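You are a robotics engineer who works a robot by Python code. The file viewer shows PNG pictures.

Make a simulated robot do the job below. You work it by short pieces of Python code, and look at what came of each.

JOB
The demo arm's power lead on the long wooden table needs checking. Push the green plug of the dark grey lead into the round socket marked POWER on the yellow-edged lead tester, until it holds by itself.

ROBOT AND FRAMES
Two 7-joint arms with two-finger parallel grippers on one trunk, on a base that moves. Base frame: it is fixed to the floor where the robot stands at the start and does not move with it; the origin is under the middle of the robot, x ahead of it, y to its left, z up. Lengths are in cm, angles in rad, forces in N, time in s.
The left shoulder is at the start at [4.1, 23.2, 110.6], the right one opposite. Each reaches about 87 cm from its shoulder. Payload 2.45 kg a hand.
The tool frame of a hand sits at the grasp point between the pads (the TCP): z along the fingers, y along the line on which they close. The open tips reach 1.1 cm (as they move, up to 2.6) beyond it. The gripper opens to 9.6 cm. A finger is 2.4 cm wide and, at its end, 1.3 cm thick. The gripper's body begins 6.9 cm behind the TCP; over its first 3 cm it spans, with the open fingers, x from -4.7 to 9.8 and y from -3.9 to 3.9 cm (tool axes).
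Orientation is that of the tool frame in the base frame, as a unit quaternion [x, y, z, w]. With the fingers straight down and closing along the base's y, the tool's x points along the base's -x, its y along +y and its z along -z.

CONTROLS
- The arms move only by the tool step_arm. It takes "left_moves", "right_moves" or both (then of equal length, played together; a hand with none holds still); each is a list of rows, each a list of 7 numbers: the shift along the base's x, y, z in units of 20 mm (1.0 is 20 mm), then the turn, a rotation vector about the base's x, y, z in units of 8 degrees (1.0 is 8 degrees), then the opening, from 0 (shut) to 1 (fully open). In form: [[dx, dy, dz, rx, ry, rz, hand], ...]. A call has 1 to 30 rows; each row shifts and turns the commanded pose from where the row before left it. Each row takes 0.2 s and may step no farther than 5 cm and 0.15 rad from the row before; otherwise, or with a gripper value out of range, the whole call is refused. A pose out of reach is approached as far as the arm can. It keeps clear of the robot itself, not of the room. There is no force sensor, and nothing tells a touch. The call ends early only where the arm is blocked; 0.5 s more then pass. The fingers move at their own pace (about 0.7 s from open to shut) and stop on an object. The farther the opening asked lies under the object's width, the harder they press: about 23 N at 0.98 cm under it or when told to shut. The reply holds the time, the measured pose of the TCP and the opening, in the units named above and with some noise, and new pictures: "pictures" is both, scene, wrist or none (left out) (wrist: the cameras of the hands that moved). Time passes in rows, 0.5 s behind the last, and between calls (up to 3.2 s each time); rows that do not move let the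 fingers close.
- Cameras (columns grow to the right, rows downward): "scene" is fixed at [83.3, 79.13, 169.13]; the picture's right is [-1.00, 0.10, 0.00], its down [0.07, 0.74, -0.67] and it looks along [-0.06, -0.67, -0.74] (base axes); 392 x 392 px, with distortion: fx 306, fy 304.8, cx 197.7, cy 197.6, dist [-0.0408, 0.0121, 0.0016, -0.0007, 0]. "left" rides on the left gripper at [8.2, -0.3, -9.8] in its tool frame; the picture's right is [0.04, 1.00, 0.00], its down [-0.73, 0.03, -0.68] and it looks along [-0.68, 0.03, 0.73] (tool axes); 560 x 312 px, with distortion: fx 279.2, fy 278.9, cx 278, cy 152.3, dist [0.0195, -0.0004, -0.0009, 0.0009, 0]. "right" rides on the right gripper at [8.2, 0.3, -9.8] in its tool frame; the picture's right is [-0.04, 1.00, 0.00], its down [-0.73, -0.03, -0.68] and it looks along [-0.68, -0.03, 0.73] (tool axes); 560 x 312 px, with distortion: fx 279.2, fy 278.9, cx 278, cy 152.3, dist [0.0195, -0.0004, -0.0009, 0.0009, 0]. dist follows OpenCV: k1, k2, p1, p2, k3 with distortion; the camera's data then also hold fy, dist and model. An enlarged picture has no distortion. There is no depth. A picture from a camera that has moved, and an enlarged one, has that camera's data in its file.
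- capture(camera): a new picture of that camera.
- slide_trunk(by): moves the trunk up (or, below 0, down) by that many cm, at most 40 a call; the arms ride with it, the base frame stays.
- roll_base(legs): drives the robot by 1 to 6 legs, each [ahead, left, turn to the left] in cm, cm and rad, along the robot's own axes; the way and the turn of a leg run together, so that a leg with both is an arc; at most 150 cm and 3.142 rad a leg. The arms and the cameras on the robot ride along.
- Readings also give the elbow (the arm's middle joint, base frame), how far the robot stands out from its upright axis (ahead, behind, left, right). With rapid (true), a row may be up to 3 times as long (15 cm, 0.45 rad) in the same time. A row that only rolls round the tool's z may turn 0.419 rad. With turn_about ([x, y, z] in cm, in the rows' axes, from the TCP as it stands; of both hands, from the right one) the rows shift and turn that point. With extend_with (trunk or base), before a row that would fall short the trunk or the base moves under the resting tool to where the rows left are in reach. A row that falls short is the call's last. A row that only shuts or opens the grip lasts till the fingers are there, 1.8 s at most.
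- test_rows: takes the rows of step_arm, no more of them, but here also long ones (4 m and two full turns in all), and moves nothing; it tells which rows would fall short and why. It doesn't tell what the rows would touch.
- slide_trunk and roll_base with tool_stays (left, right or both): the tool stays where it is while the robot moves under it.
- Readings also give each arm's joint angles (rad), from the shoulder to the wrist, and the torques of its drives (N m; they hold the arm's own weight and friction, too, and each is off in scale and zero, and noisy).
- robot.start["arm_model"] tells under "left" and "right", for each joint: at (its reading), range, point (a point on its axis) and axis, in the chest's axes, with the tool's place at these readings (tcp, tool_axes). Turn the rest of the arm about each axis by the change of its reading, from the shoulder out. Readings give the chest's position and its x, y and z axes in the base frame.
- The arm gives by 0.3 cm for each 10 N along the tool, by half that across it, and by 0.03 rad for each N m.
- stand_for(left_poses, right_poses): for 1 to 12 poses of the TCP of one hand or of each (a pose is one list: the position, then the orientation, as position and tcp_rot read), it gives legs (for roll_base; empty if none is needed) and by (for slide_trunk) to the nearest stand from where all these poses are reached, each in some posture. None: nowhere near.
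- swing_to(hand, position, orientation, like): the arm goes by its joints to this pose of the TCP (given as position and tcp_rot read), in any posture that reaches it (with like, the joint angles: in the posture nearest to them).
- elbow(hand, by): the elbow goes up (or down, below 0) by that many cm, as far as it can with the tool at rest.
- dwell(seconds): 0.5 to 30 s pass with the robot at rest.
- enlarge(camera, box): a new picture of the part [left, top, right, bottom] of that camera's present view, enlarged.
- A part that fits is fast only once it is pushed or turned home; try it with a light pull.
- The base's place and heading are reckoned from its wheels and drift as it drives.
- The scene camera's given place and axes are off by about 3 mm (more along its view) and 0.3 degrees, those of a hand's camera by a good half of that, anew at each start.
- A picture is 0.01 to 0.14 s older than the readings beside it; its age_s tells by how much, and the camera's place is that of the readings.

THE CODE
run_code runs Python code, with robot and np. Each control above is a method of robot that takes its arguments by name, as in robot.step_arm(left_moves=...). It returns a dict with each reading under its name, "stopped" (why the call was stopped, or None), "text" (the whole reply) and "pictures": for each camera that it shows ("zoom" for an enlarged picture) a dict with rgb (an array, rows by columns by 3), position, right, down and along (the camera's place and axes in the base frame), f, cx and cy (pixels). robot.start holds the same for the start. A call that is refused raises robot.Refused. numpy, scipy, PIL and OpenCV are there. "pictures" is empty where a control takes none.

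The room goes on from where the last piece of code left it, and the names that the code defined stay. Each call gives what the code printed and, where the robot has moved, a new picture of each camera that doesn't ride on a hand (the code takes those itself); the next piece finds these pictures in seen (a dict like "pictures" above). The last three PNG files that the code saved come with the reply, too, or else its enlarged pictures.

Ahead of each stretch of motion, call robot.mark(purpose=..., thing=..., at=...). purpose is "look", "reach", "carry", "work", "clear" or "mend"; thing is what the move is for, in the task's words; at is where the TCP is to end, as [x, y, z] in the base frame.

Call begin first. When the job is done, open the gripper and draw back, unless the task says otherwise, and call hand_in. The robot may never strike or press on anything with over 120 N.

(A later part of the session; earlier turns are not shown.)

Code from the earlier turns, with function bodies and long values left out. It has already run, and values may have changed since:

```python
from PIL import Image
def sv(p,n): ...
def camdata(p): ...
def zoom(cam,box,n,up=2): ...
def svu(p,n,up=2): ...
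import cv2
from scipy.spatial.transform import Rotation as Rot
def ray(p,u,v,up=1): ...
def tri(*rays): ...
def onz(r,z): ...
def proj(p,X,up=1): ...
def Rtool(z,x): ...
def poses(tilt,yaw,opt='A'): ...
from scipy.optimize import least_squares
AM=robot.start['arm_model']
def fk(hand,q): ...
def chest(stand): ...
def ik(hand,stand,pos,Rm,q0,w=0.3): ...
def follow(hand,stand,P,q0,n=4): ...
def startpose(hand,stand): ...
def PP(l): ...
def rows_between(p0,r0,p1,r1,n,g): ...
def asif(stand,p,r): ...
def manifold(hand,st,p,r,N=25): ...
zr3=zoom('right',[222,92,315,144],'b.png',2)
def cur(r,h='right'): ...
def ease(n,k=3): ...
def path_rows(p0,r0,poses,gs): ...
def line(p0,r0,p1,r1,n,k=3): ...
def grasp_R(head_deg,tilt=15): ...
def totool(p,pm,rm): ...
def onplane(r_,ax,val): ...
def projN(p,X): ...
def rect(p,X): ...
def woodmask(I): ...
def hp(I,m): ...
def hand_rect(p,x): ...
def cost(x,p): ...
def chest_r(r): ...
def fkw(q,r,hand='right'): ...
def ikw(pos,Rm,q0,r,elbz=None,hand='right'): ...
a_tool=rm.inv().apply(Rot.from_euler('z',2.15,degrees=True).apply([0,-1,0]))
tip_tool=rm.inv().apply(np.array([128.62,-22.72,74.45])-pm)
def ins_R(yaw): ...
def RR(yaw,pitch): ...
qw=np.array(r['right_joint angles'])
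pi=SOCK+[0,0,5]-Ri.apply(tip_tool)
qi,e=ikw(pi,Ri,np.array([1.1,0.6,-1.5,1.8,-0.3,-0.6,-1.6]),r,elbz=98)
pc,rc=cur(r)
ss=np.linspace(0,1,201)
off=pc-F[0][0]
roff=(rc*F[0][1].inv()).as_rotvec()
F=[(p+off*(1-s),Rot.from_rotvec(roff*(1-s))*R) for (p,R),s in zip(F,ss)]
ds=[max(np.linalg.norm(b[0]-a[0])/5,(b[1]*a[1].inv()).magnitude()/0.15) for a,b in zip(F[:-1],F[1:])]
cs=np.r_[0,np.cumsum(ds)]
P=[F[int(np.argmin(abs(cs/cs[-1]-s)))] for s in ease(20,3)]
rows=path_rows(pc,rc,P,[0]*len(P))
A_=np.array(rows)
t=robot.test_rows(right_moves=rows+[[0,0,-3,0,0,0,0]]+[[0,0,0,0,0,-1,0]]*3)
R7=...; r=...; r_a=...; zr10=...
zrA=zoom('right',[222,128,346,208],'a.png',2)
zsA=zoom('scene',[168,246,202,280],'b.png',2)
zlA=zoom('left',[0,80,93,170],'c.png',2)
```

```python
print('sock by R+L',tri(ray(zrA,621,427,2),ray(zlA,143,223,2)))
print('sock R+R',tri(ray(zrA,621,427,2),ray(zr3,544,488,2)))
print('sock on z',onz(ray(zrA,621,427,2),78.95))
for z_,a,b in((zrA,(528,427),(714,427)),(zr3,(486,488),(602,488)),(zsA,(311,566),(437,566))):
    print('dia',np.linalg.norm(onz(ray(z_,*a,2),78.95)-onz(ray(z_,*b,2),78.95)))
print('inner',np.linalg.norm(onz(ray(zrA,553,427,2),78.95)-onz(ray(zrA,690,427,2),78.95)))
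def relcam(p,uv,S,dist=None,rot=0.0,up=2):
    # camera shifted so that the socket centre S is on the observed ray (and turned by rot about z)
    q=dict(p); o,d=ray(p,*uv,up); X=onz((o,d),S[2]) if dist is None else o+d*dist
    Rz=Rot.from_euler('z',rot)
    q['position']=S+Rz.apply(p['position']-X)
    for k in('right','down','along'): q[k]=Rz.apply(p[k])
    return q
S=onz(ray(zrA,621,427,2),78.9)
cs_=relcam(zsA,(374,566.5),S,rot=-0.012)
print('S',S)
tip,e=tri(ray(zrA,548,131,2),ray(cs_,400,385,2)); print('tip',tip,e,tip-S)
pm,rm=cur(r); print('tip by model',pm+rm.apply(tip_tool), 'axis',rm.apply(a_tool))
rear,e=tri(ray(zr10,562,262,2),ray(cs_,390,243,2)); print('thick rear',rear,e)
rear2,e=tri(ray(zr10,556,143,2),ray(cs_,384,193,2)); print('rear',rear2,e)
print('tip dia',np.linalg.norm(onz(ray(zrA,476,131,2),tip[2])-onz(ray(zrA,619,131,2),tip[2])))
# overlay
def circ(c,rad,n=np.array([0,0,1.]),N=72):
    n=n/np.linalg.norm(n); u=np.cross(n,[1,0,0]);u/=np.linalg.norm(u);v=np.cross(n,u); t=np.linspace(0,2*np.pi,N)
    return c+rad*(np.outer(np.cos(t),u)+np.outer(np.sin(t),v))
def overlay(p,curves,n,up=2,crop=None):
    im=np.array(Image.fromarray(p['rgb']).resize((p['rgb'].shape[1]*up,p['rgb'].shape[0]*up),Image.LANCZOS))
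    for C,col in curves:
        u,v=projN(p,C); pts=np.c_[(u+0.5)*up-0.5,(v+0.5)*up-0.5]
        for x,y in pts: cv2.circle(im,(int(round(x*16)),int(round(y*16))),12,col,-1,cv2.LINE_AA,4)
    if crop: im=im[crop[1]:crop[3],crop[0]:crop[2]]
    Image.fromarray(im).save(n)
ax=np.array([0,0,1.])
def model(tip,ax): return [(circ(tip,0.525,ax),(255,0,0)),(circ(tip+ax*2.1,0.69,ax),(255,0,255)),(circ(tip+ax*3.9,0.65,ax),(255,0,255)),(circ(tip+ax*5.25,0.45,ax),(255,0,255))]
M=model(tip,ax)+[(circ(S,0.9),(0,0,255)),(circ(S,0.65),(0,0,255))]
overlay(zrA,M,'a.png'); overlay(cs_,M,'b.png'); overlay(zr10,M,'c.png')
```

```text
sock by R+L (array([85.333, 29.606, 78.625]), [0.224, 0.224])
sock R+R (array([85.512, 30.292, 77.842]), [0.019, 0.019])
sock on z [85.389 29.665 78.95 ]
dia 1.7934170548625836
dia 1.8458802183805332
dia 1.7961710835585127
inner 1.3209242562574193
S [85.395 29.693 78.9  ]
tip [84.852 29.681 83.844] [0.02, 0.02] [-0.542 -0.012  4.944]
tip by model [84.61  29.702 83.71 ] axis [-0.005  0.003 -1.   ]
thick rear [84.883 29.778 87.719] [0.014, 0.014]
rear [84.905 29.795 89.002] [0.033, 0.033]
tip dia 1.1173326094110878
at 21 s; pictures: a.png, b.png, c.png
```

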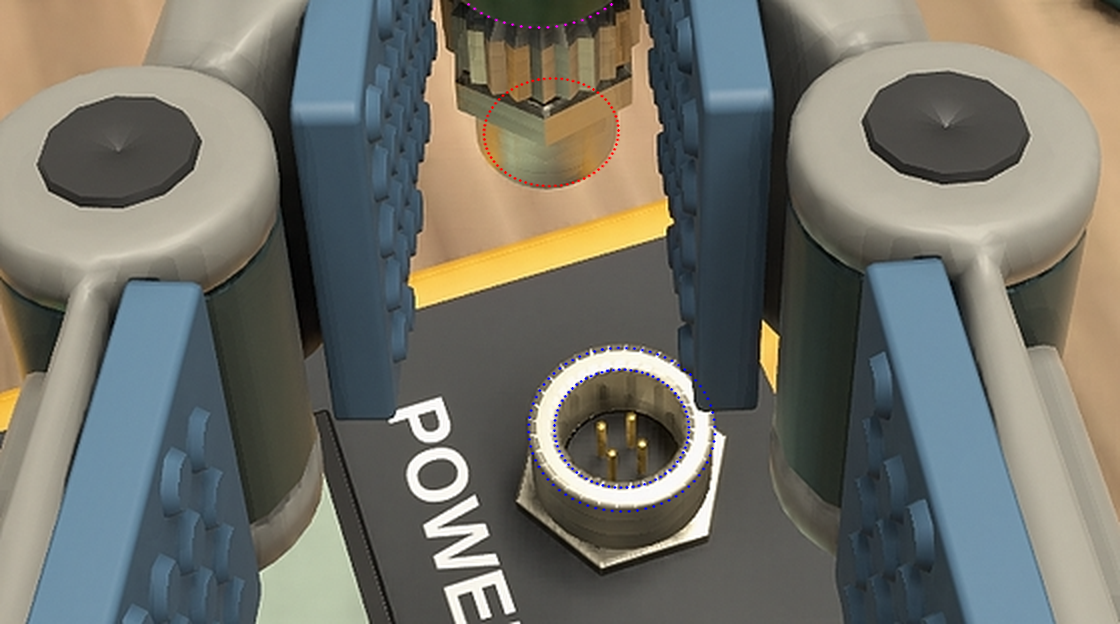

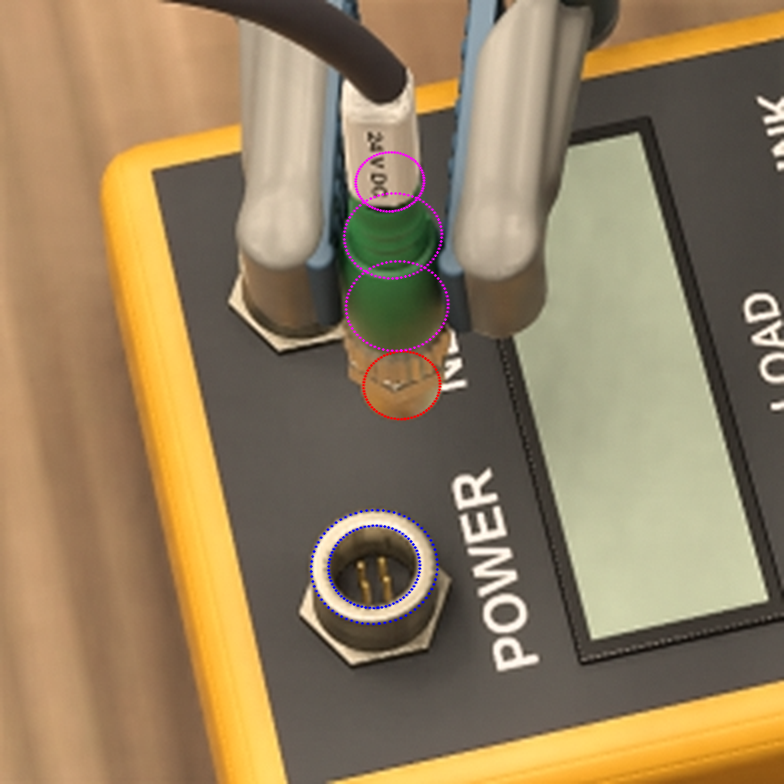

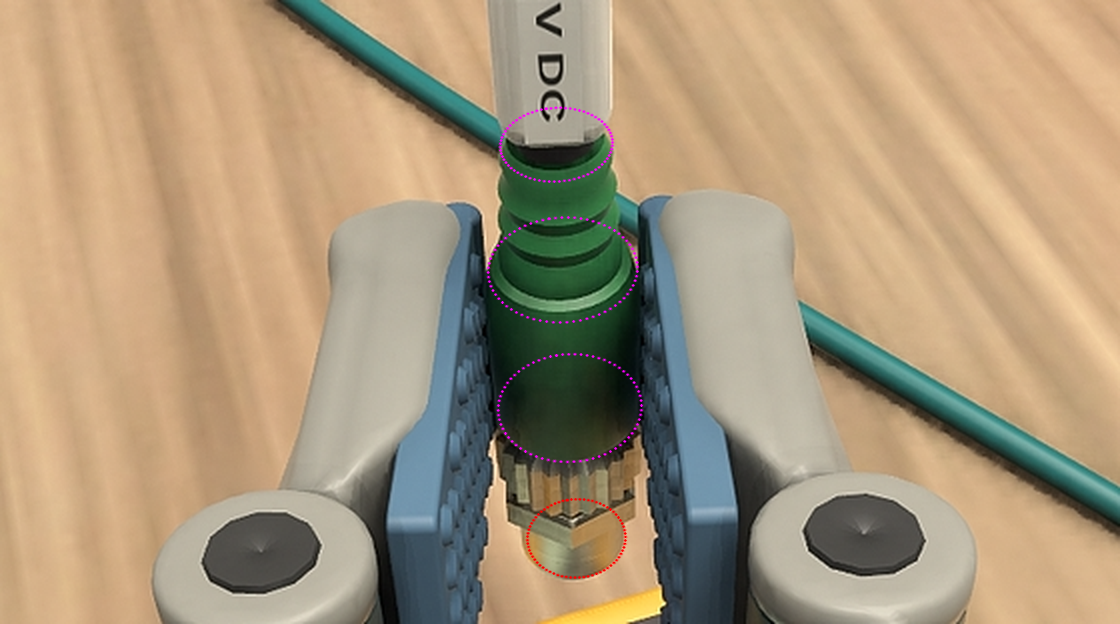

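```python
pm,rm=cur(r)
tipv=tip-pm
d=np.array([0.56,0.0,-4.45]); w=np.array([0.3,-0.4,0])/8
e_=np.diff(np.r_[0,ease(6,2)])
# sideways part first, so that the last stretch is straight down
exy=np.array([0.2,0.35,0.3,0.15,0,0])
rows=[[d[0]/2*a,d[1]/2*a,d[2]/2*b,w[0]*a,w[1]*a,0,0] for a,b in zip(exy,e_)]
robot.mark(purpose='carry',thing='green plug of the dark grey lead',at=list(map(float,pm+d)))
r=robot.step_arm(right_moves=[list(map(float,x)) for x in rows],turn_about=list(map(float,tipv)),pictures='none'); print(r['text']); r_b=r
zrB=zoom('right',[234,120,327,172],'a.png',2)
zsB=zoom('scene',[168,250,202,284],'b.png',2)
zlB=zoom('left',[0,95,60,140],'c.png',2)
print(camdata(zrB),camdata(zsB),camdata(zlB))
```

```text
time: 22.4
left_position: [42.93, 36.92, 103.23]
left_tcp_rot: [-0.474, 0.881, -0.001, 0.0]
left_grip_width: 9.61
left_joint angles: [1.491, 1.201, -0.929, 2.072, -1.391, 2.016, -2.251]
left_joint torques: [13.51, 2.24, 7.08, -0.94, -0.01, -0.11, -0.06]
left_elbow: [14.77, 30.49, 110.02]
right_position: [84.79, 27.38, 83.04]
right_tcp_rot: [0.592, 0.498, 0.486, -0.406]
right_grip_width: 1.49
right_joint angles: [1.445, 0.639, -2.072, 2.018, -0.494, -1.093, -1.147]
right_joint torques: [17.01, 2.32, 10.09, 0.13, -1.1, -0.95, -0.09]
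right_elbow: [102.37, -11.1, 103.24]
right joints allow a turn about the tool's z of: [6.283, -2.269]
trunk travel left (down, up): [-27.8, 28.9]
robot x, y, heading: [49.49, -14.95, 0.981]
stands out: [57.9, 30.3, 62.2, 49.0]
chest position: [50.96, -12.77, 110.93]
chest axes: [[0.5504, 0.8288, -0.1008], [-0.8331, 0.5531, -0.0013], [0.0546, 0.0847, 0.9949]]
{'position': array([83.78, 19.43, 93.1 ]), 'right': array([ 0.983, -0.183, -0.036]), 'down': array([-0.169, -0.794, -0.584]), 'along': array([ 0.078,  0.58 , -0.811]), 'f': 1672.6, 'cx': 265.2, 'cy': 193.7, 'age_s': 0.027} {'position': array([ 83.3 ,  79.13, 169.13]), 'right': array([-0.996,  0.095,  0.   ]), 'down': array([ 0.07 ,  0.739, -0.67 ]), 'along': array([-0.064, -0.667, -0.743]), 'f': 3494.3, 'cx': 341.2, 'cy': -600.6, 'age_s': 0.045} {'position': array([ 38.77,  29.87, 113.  ]), 'right': array([-0.855,  0.519, -0.002]), 'down': array([0.381, 0.629, 0.677]), 'along': array([ 0.353,  0.578, -0.736]), 'f': 1949.3, 'cx': 1988.6, 'cy': 394.8, 'age_s': 0.034}
at 22 s; pictures: scene, a.png, b.png, c.png
```

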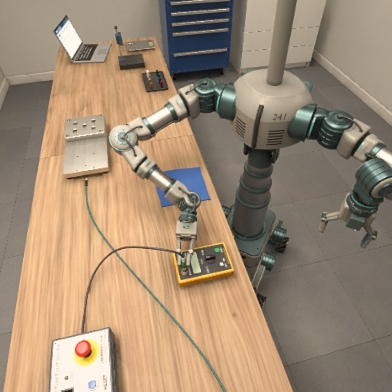

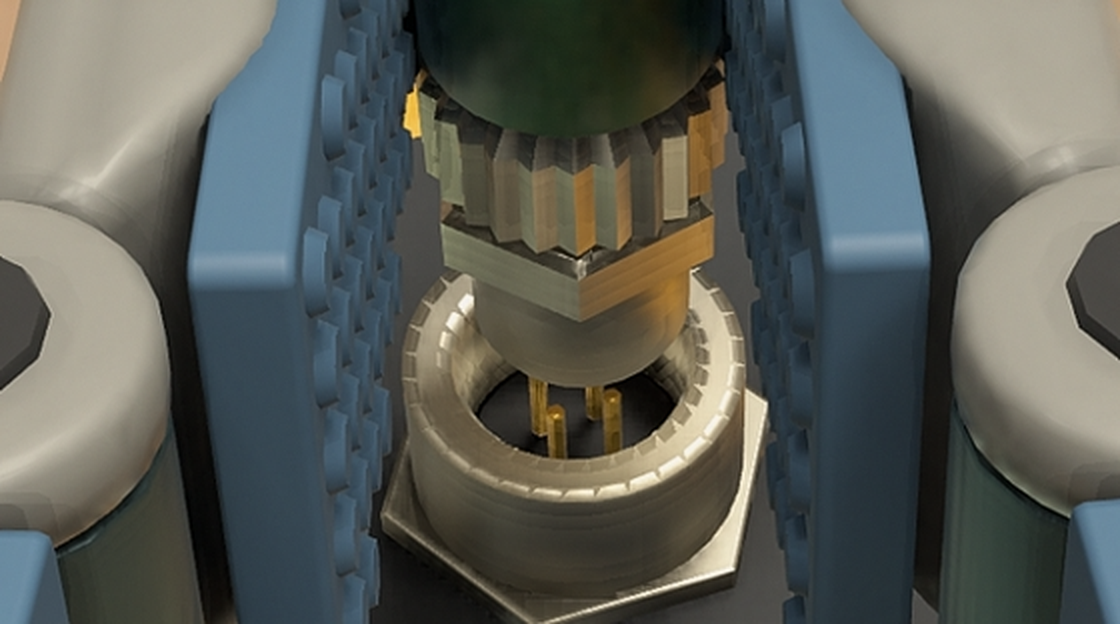

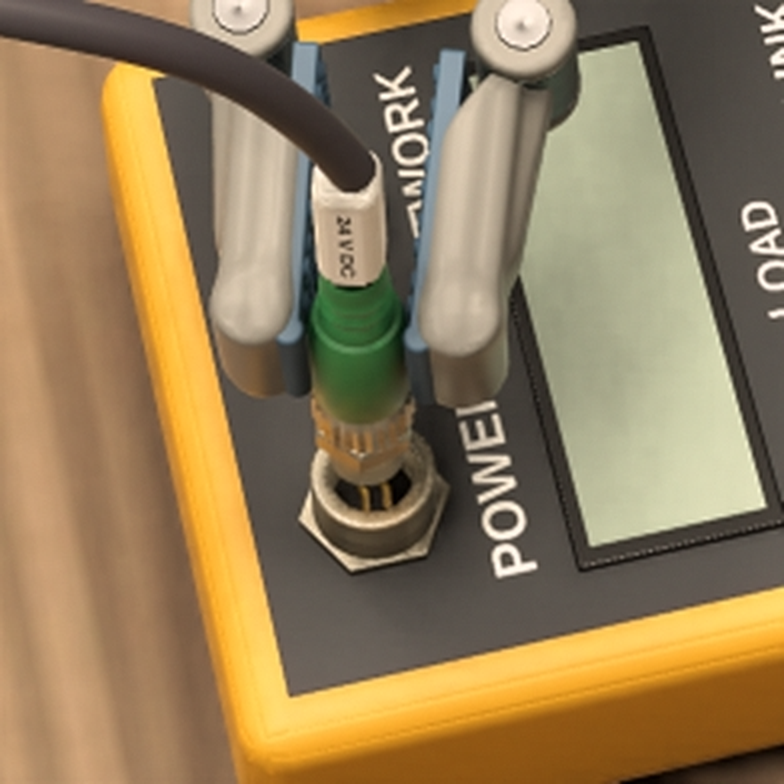

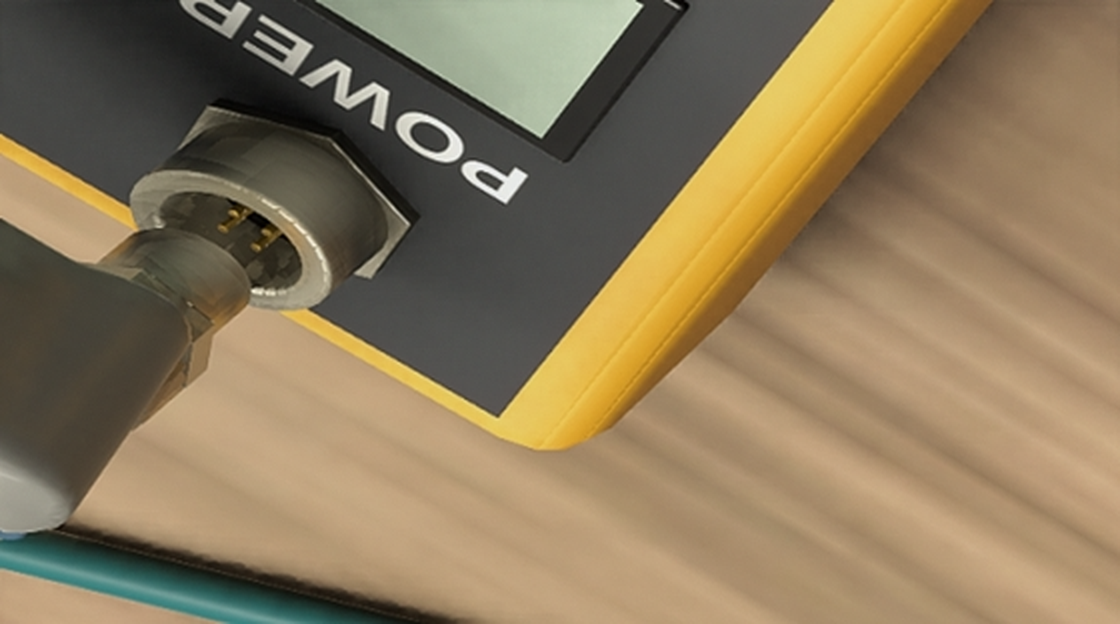

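```python
def fitcirc(p,pts,z,rad=None,up=2):
    X=np.array([onz(ray(p,*uv,up),z)[:2] for uv in pts])
    if rad is None:
        s=least_squares(lambda c:np.linalg.norm(X-c[:2],axis=1)-c[2],np.r_[X.mean(0),0.7]); return np.r_[s.x[:2],z],s.x[2]
    s=least_squares(lambda c:np.linalg.norm(X-c,axis=1)-rad,onz(ray(p,*np.mean(pts,0),up),z)[:2]); return np.r_[s.x,z],rad
SB=onz(ray(zrB,574,357,2),78.9)
print(SB, np.linalg.norm(onz(ray(zrB,402,357,2),78.9)-onz(ray(zrB,746,357,2),78.9)))
csB=relcam(zsB,(372.5,474),SB,rot=-0.012)
clB=relcam(zlB,(231,239),SB)
rs=[ray(zrB,580,300,2),ray(csB,369,452,2),ray(clB,187,272,2)]
tipB,e=tri(*rs); print(tipB-SB,e,tri(rs[0],rs[1])[0]-SB,tri(rs[0],rs[2])[0]-SB)
M=[(circ(tipB,0.53),(255,0,0)),(circ(tipB+ax*2.1,0.69),(255,0,255)),(circ(SB,0.9),(0,0,255)),(circ(SB,0.65),(0,0,255)),(circ(SB-[0,0,1.0],0.6),(0,255,255))]
overlay(zrB,M,'a.png'); overlay(csB,M,'b.png',up=4,crop=(500,600,1000,1200)); overlay(clB,M,'c.png',up=4,crop=(0,150,900,900))
```

```text
[85.411 29.724 78.9  ] 1.811853547496919
[ 0.037 -0.037  0.573] [0.024, 0.009, 0.026] [ 0.032 -0.05   0.551] [ 0.046 -0.034  0.566]
at 22 s; pictures: a.png, b.png, c.png
```

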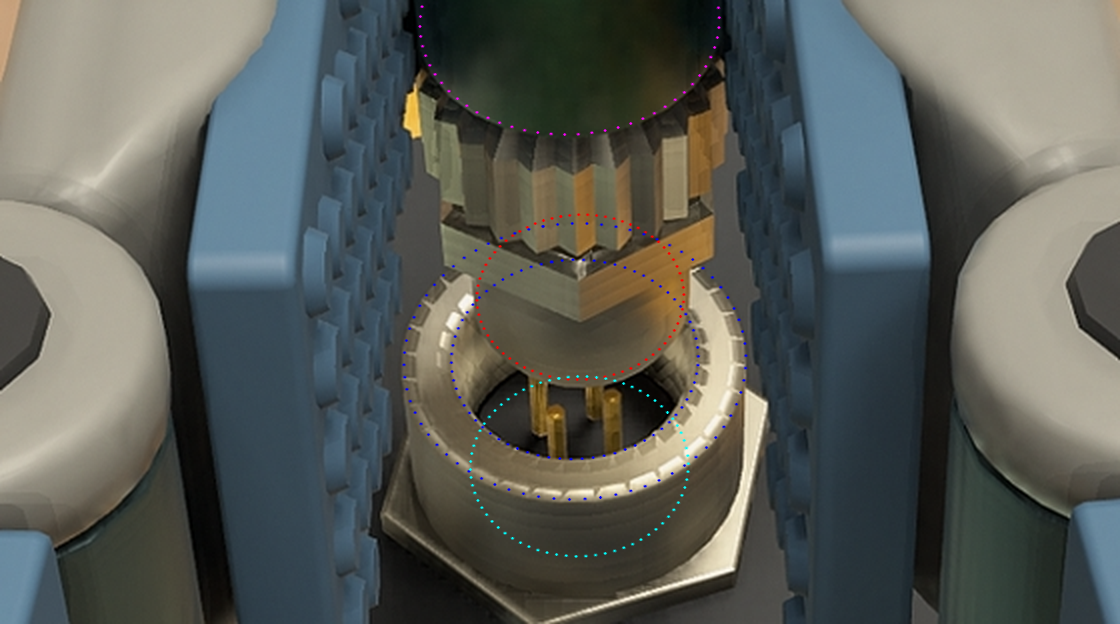

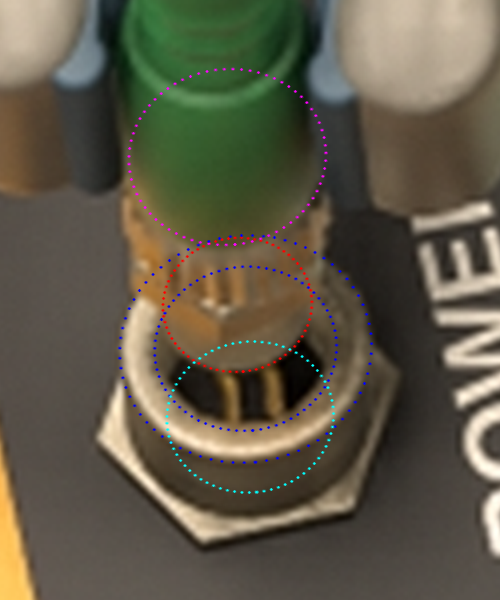

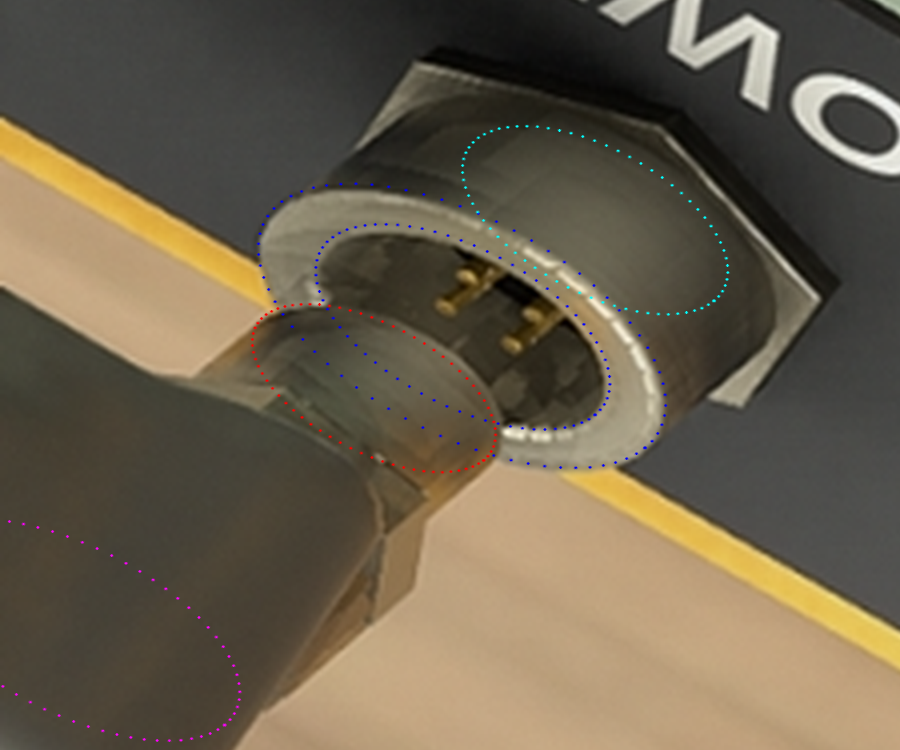

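```python
pm,rm=cur(r)
dz=[0.15,0.25,0.25,0.25,0.25,0.2,0.15]
exy=[0.6,0.4,0,0,0,0,0]
rows=[[-0.04/2*a,0.04/2*a,-b/2,0,0,0,0] for a,b in zip(exy,dz)]
robot.mark(purpose='work',thing='green plug into the POWER socket',at=list(map(float,pm+[-0.04,0.04,-1.5])))
r=robot.step_arm(right_moves=rows,pictures='none'); print(r['text']); r_c=r
zrC=zoom('right',[234,120,327,172],'a.png',2)
zsC=zoom('scene',[168,250,202,284],'b.png',2)
zlC=zoom('left',[0,95,60,140],'c.png',2)
print(camdata(zrC))
```

```text
time: 24.1
left_position: [42.84, 36.9, 103.27]
left_tcp_rot: [-0.474, 0.881, -0.001, 0.0]
left_grip_width: 9.61
left_joint angles: [1.489, 1.201, -0.93, 2.068, -1.393, 2.016, -2.253]
left_joint torques: [12.97, 1.71, 7.29, -1.52, -0.09, -0.16, -0.07]
left_elbow: [14.75, 30.95, 109.99]
right_position: [84.72, 27.34, 82.31]
right_tcp_rot: [0.589, 0.493, 0.492, -0.409]
right_grip_width: 1.49
right_joint angles: [1.414, 0.628, -2.07, 1.986, -0.539, -1.098, -1.127]
right_joint torques: [9.38, 1.47, 1.71, -0.99, 1.27, 0.97, -0.08]
right_elbow: [101.6, -11.0, 101.54]
right joints allow a turn about the tool's z of: [6.283, -2.269]
trunk travel left (down, up): [-27.8, 28.9]
robot x, y, heading: [49.48, -14.95, 0.981]
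stands out: [57.8, 30.3, 62.2, 48.7]
chest position: [50.88, -12.81, 110.93]
chest axes: [[0.5505, 0.829, -0.0987], [-0.8331, 0.5531, -0.0011], [0.0537, 0.0828, 0.9951]]
{'position': array([83.58, 19.2 , 91.94]), 'right': array([ 0.982, -0.186, -0.035]), 'down': array([-0.17 , -0.782, -0.599]), 'along': array([ 0.084,  0.595, -0.8  ]), 'f': 1672.6, 'cx': 265.2, 'cy': 193.7, 'age_s': 0.029}
at 24 s; pictures: scene, a.png, b.png, c.png
```

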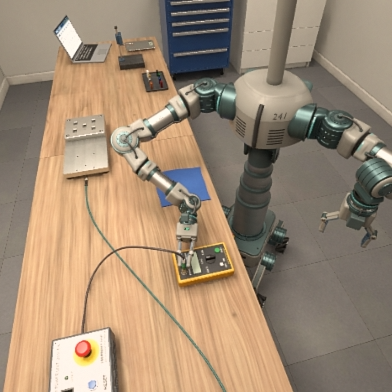

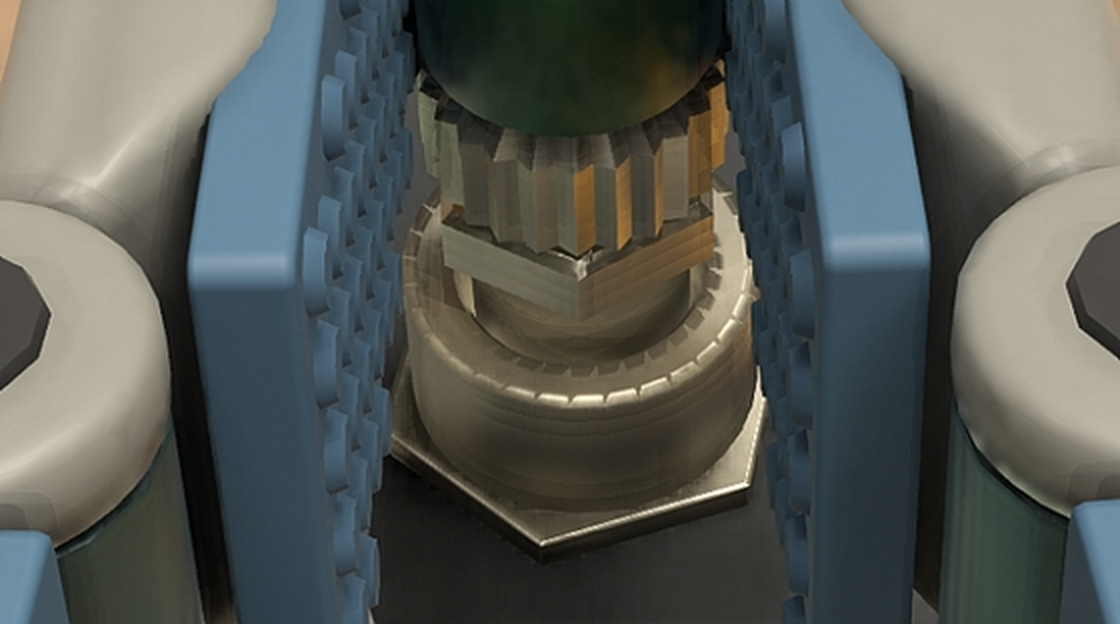

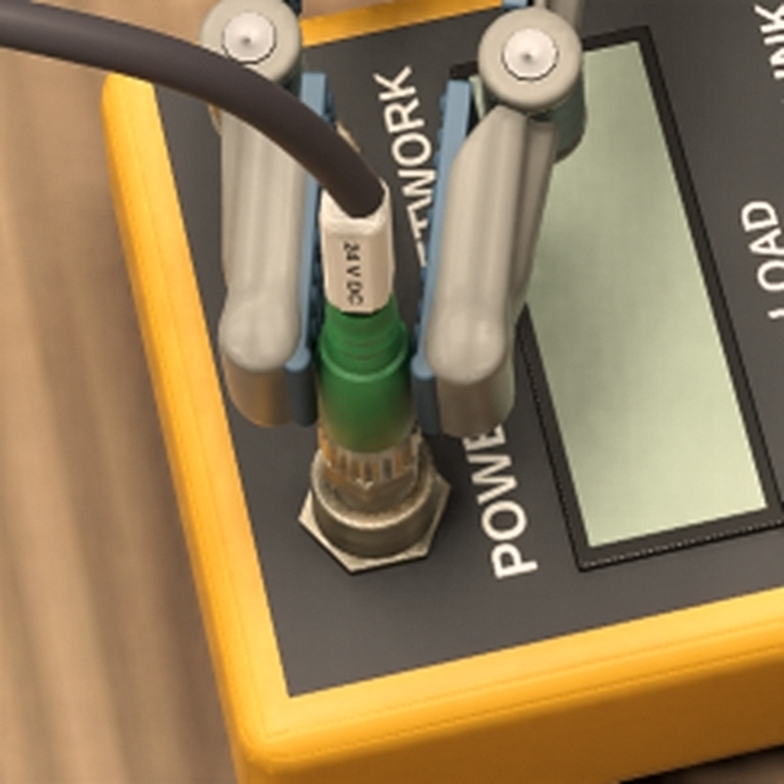

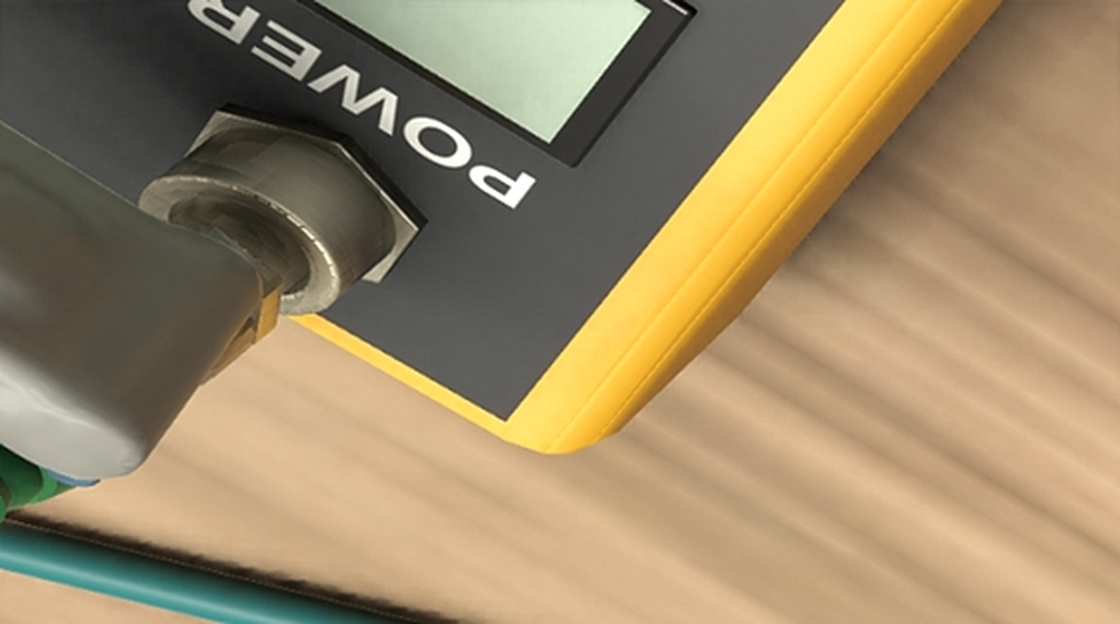

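```python
def jac(q,r,pt):
    c,A=chest_r(r); m=AM['right']; R=np.eye(3); t=np.zeros(3); J=[]
    for i in range(7):
        a=np.array(m['axis'][i]); a/=np.linalg.norm(a); p=np.array(m['point'][i])
        aw=A@R@a; pw_=c+A@(R@p+t); J.append(np.r_[np.cross(aw,(pt-pw_)/100),aw])
        Ri_=Rot.from_rotvec(a*(q[i]-m['at'][i])).as_matrix(); t=t+R@(p-Ri_@p); R=R@Ri_
    return np.array(J)
tau0=(np.array(r_b['right_joint torques'])+np.array(r_a['right_joint torques']))/2
def force(r):
    J=jac(np.array(r['right_joint angles']),r,SB); dt=np.array(r['right_joint torques'])-tau0
    W=1/np.array([.6,.6,.5,.4,.12,.12,.05])
    F=np.linalg.lstsq(J[:,:3]*W[:,None],-dt*W,rcond=None)[0]; return F,(J[:,:3]@F+dt)
print('force on the plug',force(r))
SC=onz(ray(zrC,580,263,2),78.9); print(SC,np.linalg.norm(onz(ray(zrC,403,263,2),78.9)-onz(ray(zrC,757,263,2),78.9)))
csC=relcam(zsC,(372.5,474),SC,rot=-0.012); clC=relcam(zlC,(240,244),SC)
# label letter as a mark on the plug
for nm,(za,ca,S_,uvr,uvs) in dict(B=(zrB,csB,SB,(581,268),(361,458)),C=(zrC,csC,SC,(581,269),(369,486))).items():
    pass
print('scene shift of label', onplane(ray(csC,353,274,2),1,SC[1]+0.46)-SC, onplane(ray(csB,345,247,2),1,SB[1]+0.46)-SB)
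cA=relcam(zrA,(621,427),SB); 
for a,b,c in(((611,454),(556,410),(232,214)),((643,444),(612,395),(224,227))):
    print('pin',tri(ray(cA,*a,2),ray(zrB,*b,2),ray(clB,*c,2))[0]-SB,tri(ray(zrB,*b,2),ray(clB,*c,2))[1])
pmC,rmC=cur(r); axC=(rmC*cur(r_b)[1].inv()).apply([0,0,1.]); print('axis now',axC)
o,d_=ray(zrC,580,302,2); tipC=o+d_*np.linalg.norm(tipB-zrB['position']); print('tip-S',tipC-SC)
M=[(circ(tipC,0.54,axC),(255,0,0)),(circ(tipC+axC*0.85,0.54,axC),(0,255,0)),(circ(tipC+axC*2.1,0.69,axC),(255,0,255)),(circ(SC,0.9),(0,0,255)),(circ(SC,0.65),(0,0,255))]
overlay(zrC,M,'a.png'); overlay(csC,M,'b.png',up=4,crop=(500,600,1000,1200)); overlay(clC,M,'c.png',up=4,crop=(0,150,900,900))
```

```text
force on the plug (array([ 1.725, -0.228, 14.955]), array([ 0.568, -0.382, -1.896, -0.407, -0.23 ,  0.04 , -0.069]))
[85.34 29.61 78.9 ] 1.7746854059882016
scene shift of label [0.09  0.46  6.377] [0.173 0.46  7.103]
pin [-0.134 -0.174 -0.176] [0.017, 0.017]
pin [ 0.185 -0.12  -0.214] [0.007, 0.007]
axis now [-0.003 -0.017  1.   ]
tip-S [ 0.004  0.07  -0.404]
at 24 s; pictures: a.png, b.png, c.png
```

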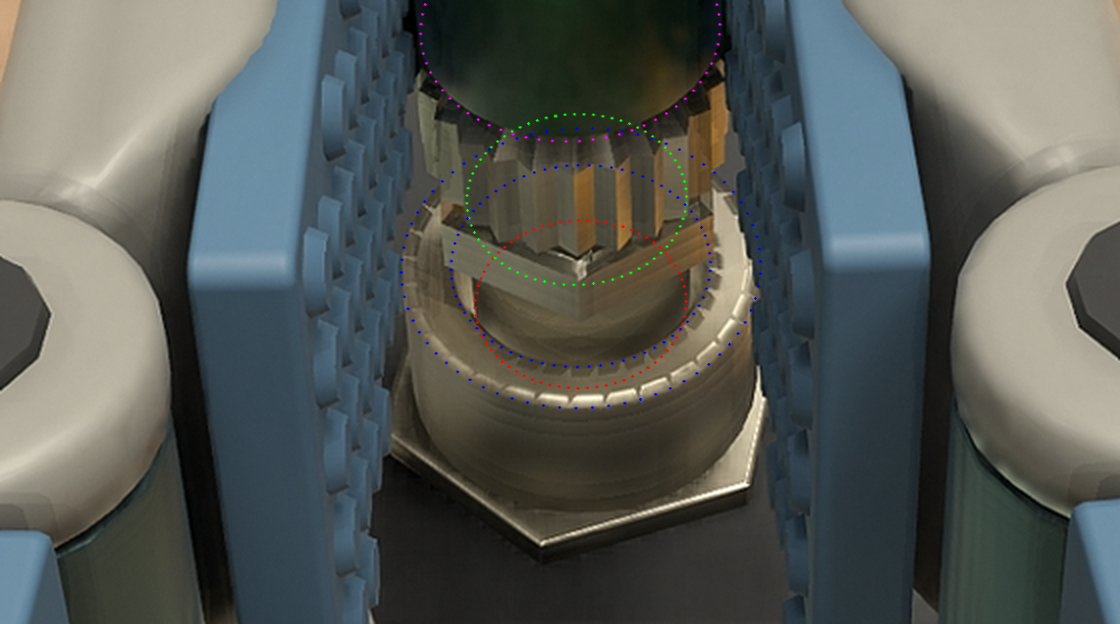

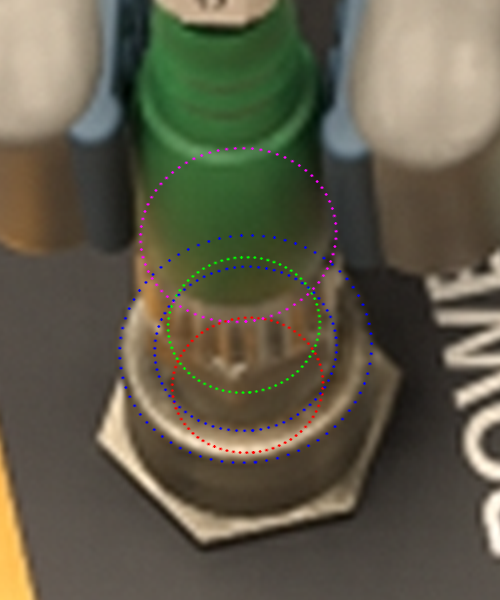

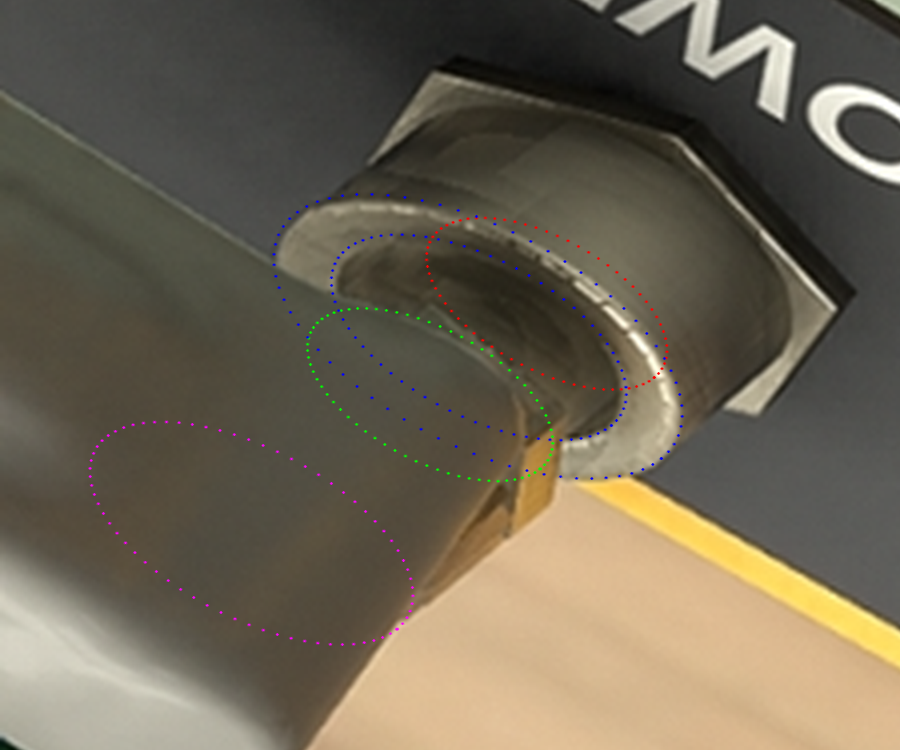

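```python
pm,rm=cur(r); tipv=tipC-pm
rows=[[0,0,-0.15/2,-0.3/8,0,0,0]]*4
robot.mark(purpose='work',thing='green plug into the POWER socket',at=list(map(float,pm+[0,0,-0.5])))
r=robot.step_arm(right_moves=rows,turn_about=list(map(float,tipv)),pictures='none'); print(r['right_position'],r['right_tcp_rot'],r['right_grip_width'],r['right_joint torques'],r['stopped']); r_d=r
print(force(r))
zrD=zoom('right',[234,120,327,172],'a.png',2)
zsD=zoom('scene',[168,250,202,284],'b.png',2)
zlD=zoom('left',[0,95,60,140],'c.png',2)
print(camdata(zrD))
```

```text
[84.65, 27.42, 81.73] [0.591, 0.499, 0.49, -0.402] 1.49 [8.1, 1.03, -0.92, -1.03, 2.04, 1.51, -0.06] None
(array([ 2.286, -0.464, 19.372]), array([ 1.673, -0.646, -2.609, -0.35 , -0.199,  0.04 , -0.072]))
{'position': array([83.48, 19.41, 91.68]), 'right': array([ 0.983, -0.185, -0.026]), 'down': array([-0.165, -0.795, -0.584]), 'along': array([ 0.087,  0.578, -0.812]), 'f': 1672.6, 'cx': 265.2, 'cy': 193.7, 'age_s': 0.031}
at 25 s; pictures: scene, a.png, b.png, c.png
```

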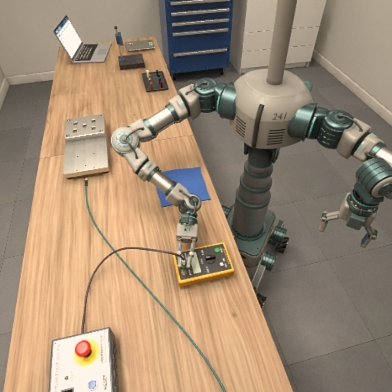

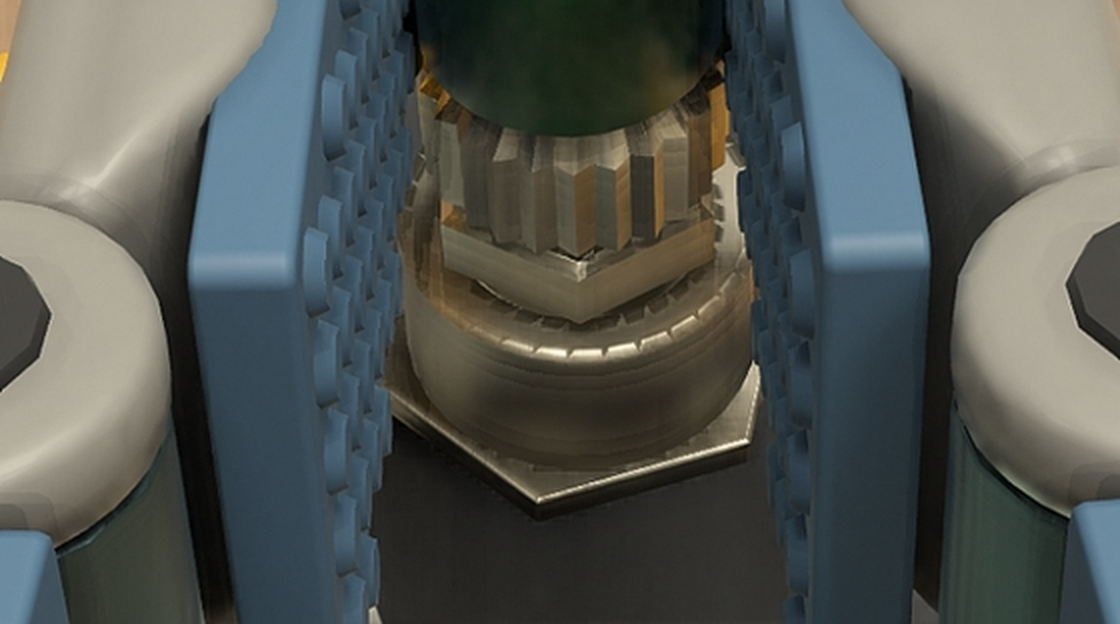

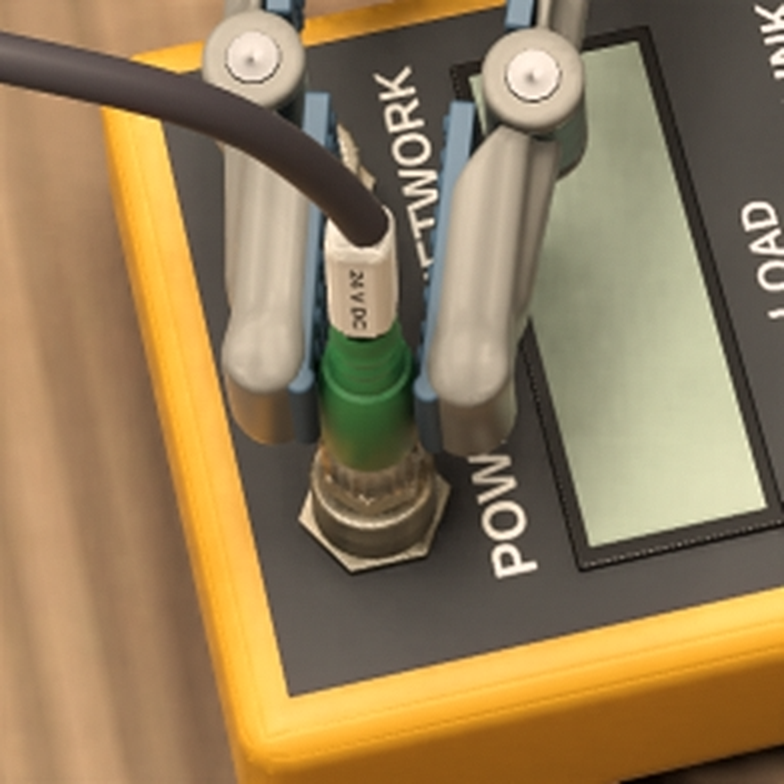

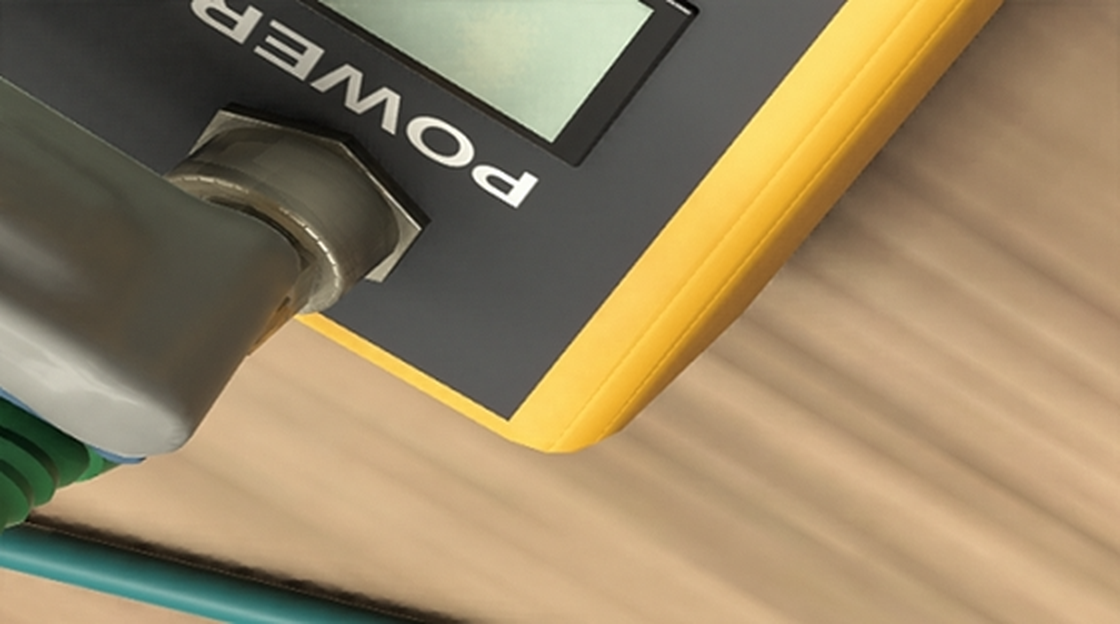

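```python
pm,rm=cur(r); tipv=np.array([85.3,29.65,78.1])-pm
rows=[[0,0,-0.135/2,-0.12/8,0.1/8,0,0]]*3
robot.mark(purpose='work',thing='green plug into the POWER socket',at=list(map(float,pm+[0,0,-0.2])))
r=robot.step_arm(right_moves=rows,turn_about=list(map(float,tipv)),pictures='none'); print(r['right_position'],r['right_tcp_rot'],r['right_grip_width'],r['right_joint torques'],r['stopped']); r_e=r
print(force(r))
zrE=zoom('right',[234,120,327,172],'a.png',2)
zsE=zoom('scene',[168,250,202,284],'b.png',2)
zlE=zoom('left',[0,95,60,140],'c.png',2)
print(camdata(zrE))
```

```text
[84.76, 27.43, 81.47] [0.593, 0.498, 0.487, -0.403] 1.44 [7.01, 0.84, -2.0, -1.27, 2.42, 1.85, -0.04] None
(array([ 2.363, -1.355, 21.972]), array([ 1.798, -0.741, -2.774, -0.388, -0.196,  0.013, -0.042]))
{'position': array([83.58, 19.55, 91.47]), 'right': array([ 0.982, -0.185, -0.031]), 'down': array([-0.169, -0.795, -0.582]), 'along': array([ 0.083,  0.577, -0.813]), 'f': 1672.6, 'cx': 265.2, 'cy': 193.7, 'age_s': 0.032}
at 26 s; pictures: scene, a.png, b.png, c.png
```

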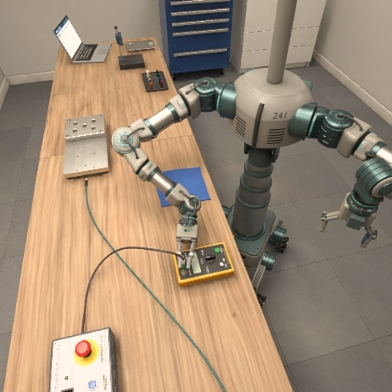

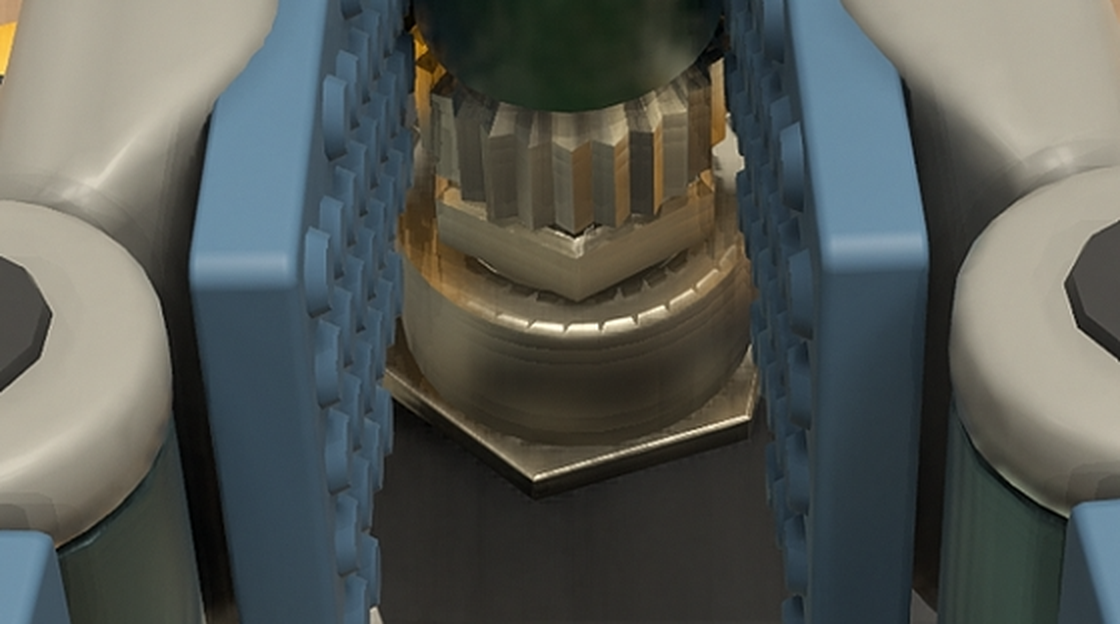

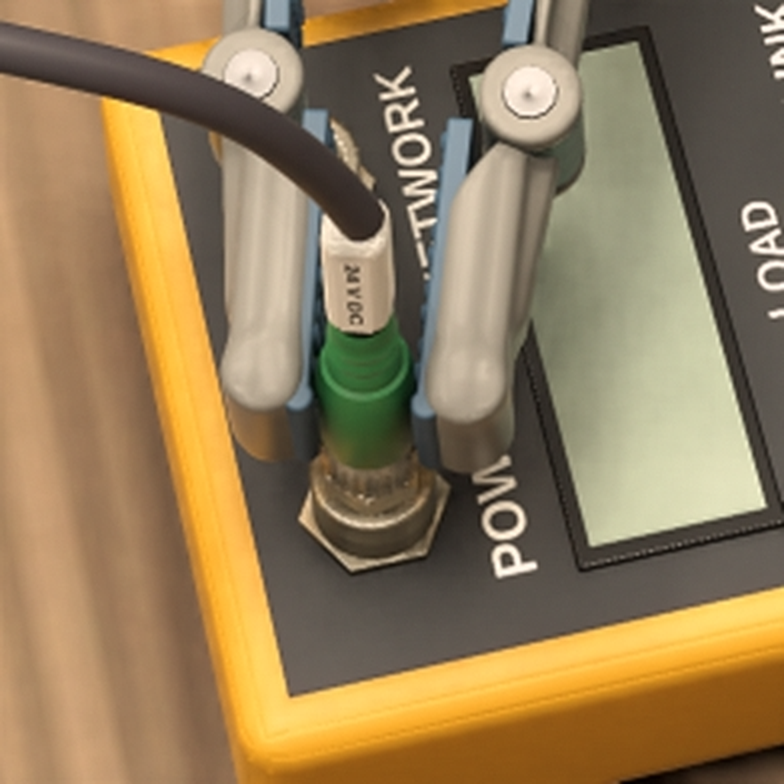

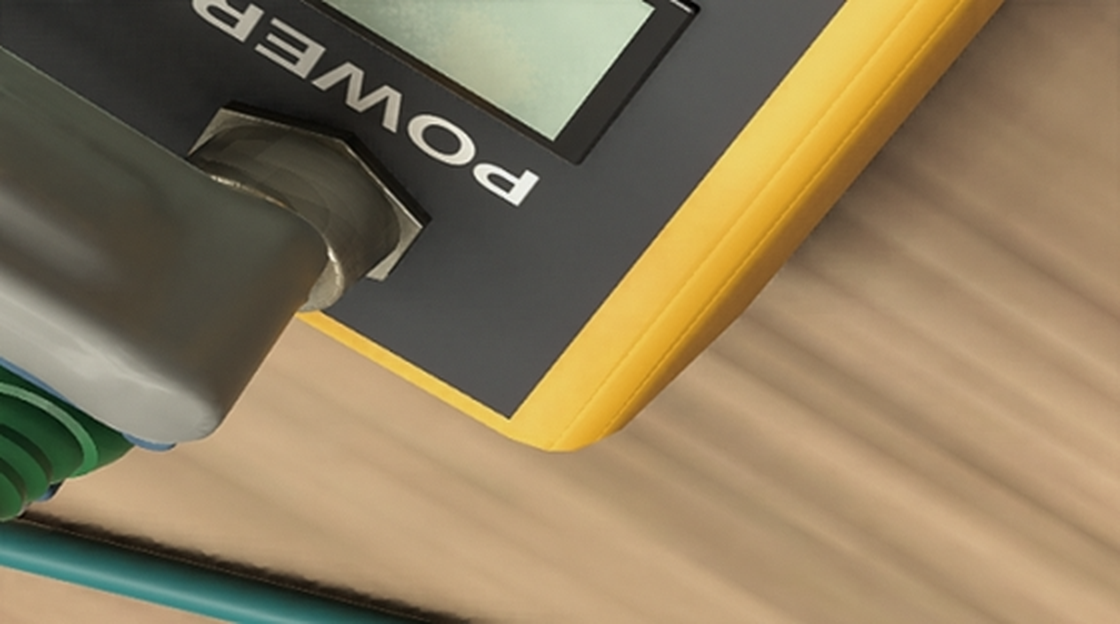

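```python
def zat(r_,xy):
    o,d=r_; t=((np.array(xy)-o[:2])@d[:2])/(d[:2]@d[:2]); return o+d*t
print('floor by pins',zat(ray(zrB,541,431,2),SB[:2]+[-0.185,0.135])-SB,zat(ray(zrB,595,416,2),SB[:2]+[0.134,0.185])-SB)
for zf in(0.7,0.8,0.9,1.0):
    print(zf,[round(float(np.linalg.norm((onz(ray(zrB,*uv,2),78.9-zf)-SB)[:2])),3) for uv in((477,408),(515,372),(642,373),(675,404))],[round(float(np.linalg.norm((onz(ray(cA,*uv,2),78.9-zf)-SB)[:2])),3) for uv in((564,448),(590,418),(622,410),(655,418),(683,448))])
# nose length from picture B: hex bottom corner and nose end
for rad in (0.72,0.75,0.78):
    u=-zrB['down'].copy(); u[2]=0; u/=np.linalg.norm(u)
    print(rad,'hex bottom above tip',zat(ray(zrB,581,321,2),(tipB-u*rad)[:2])[2]-zat(ray(zrB,581,388,2),(tipB-u*0.54)[:2])[2])
def big(p,box,n,k=6):
    Image.fromarray(p['rgb'][box[1]:box[3],box[0]:box[2]]).resize(((box[2]-box[0])*k,(box[3]-box[1])*k),Image.BICUBIC).save(n)
big(zrE,(190,60,390,260),'a.png',5); big(zsE,(140,200,240,300),'b.png',8); big(zlD,(60,40,230,180),'c.png',6)
```

```text
floor by pins [-0.179  0.134 -0.814] [ 0.132  0.185 -0.834]
0.7 [0.576, 0.54, 0.534, 0.565] [0.591, 0.585, 0.586, 0.6, 0.633]
0.8 [0.608, 0.601, 0.59, 0.593] [0.61, 0.634, 0.643, 0.648, 0.651]
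0.9 [0.645, 0.664, 0.649, 0.628] [0.634, 0.684, 0.699, 0.697, 0.673]
1.0 [0.688, 0.729, 0.711, 0.669] [0.661, 0.735, 0.756, 0.747, 0.699]
0.72 hex bottom above tip 0.8017189026017348
0.75 hex bottom above tip 0.8416455782861902
0.78 hex bottom above tip 0.8815722539706456
at 26 s; pictures: a.png, b.png, c.png
```

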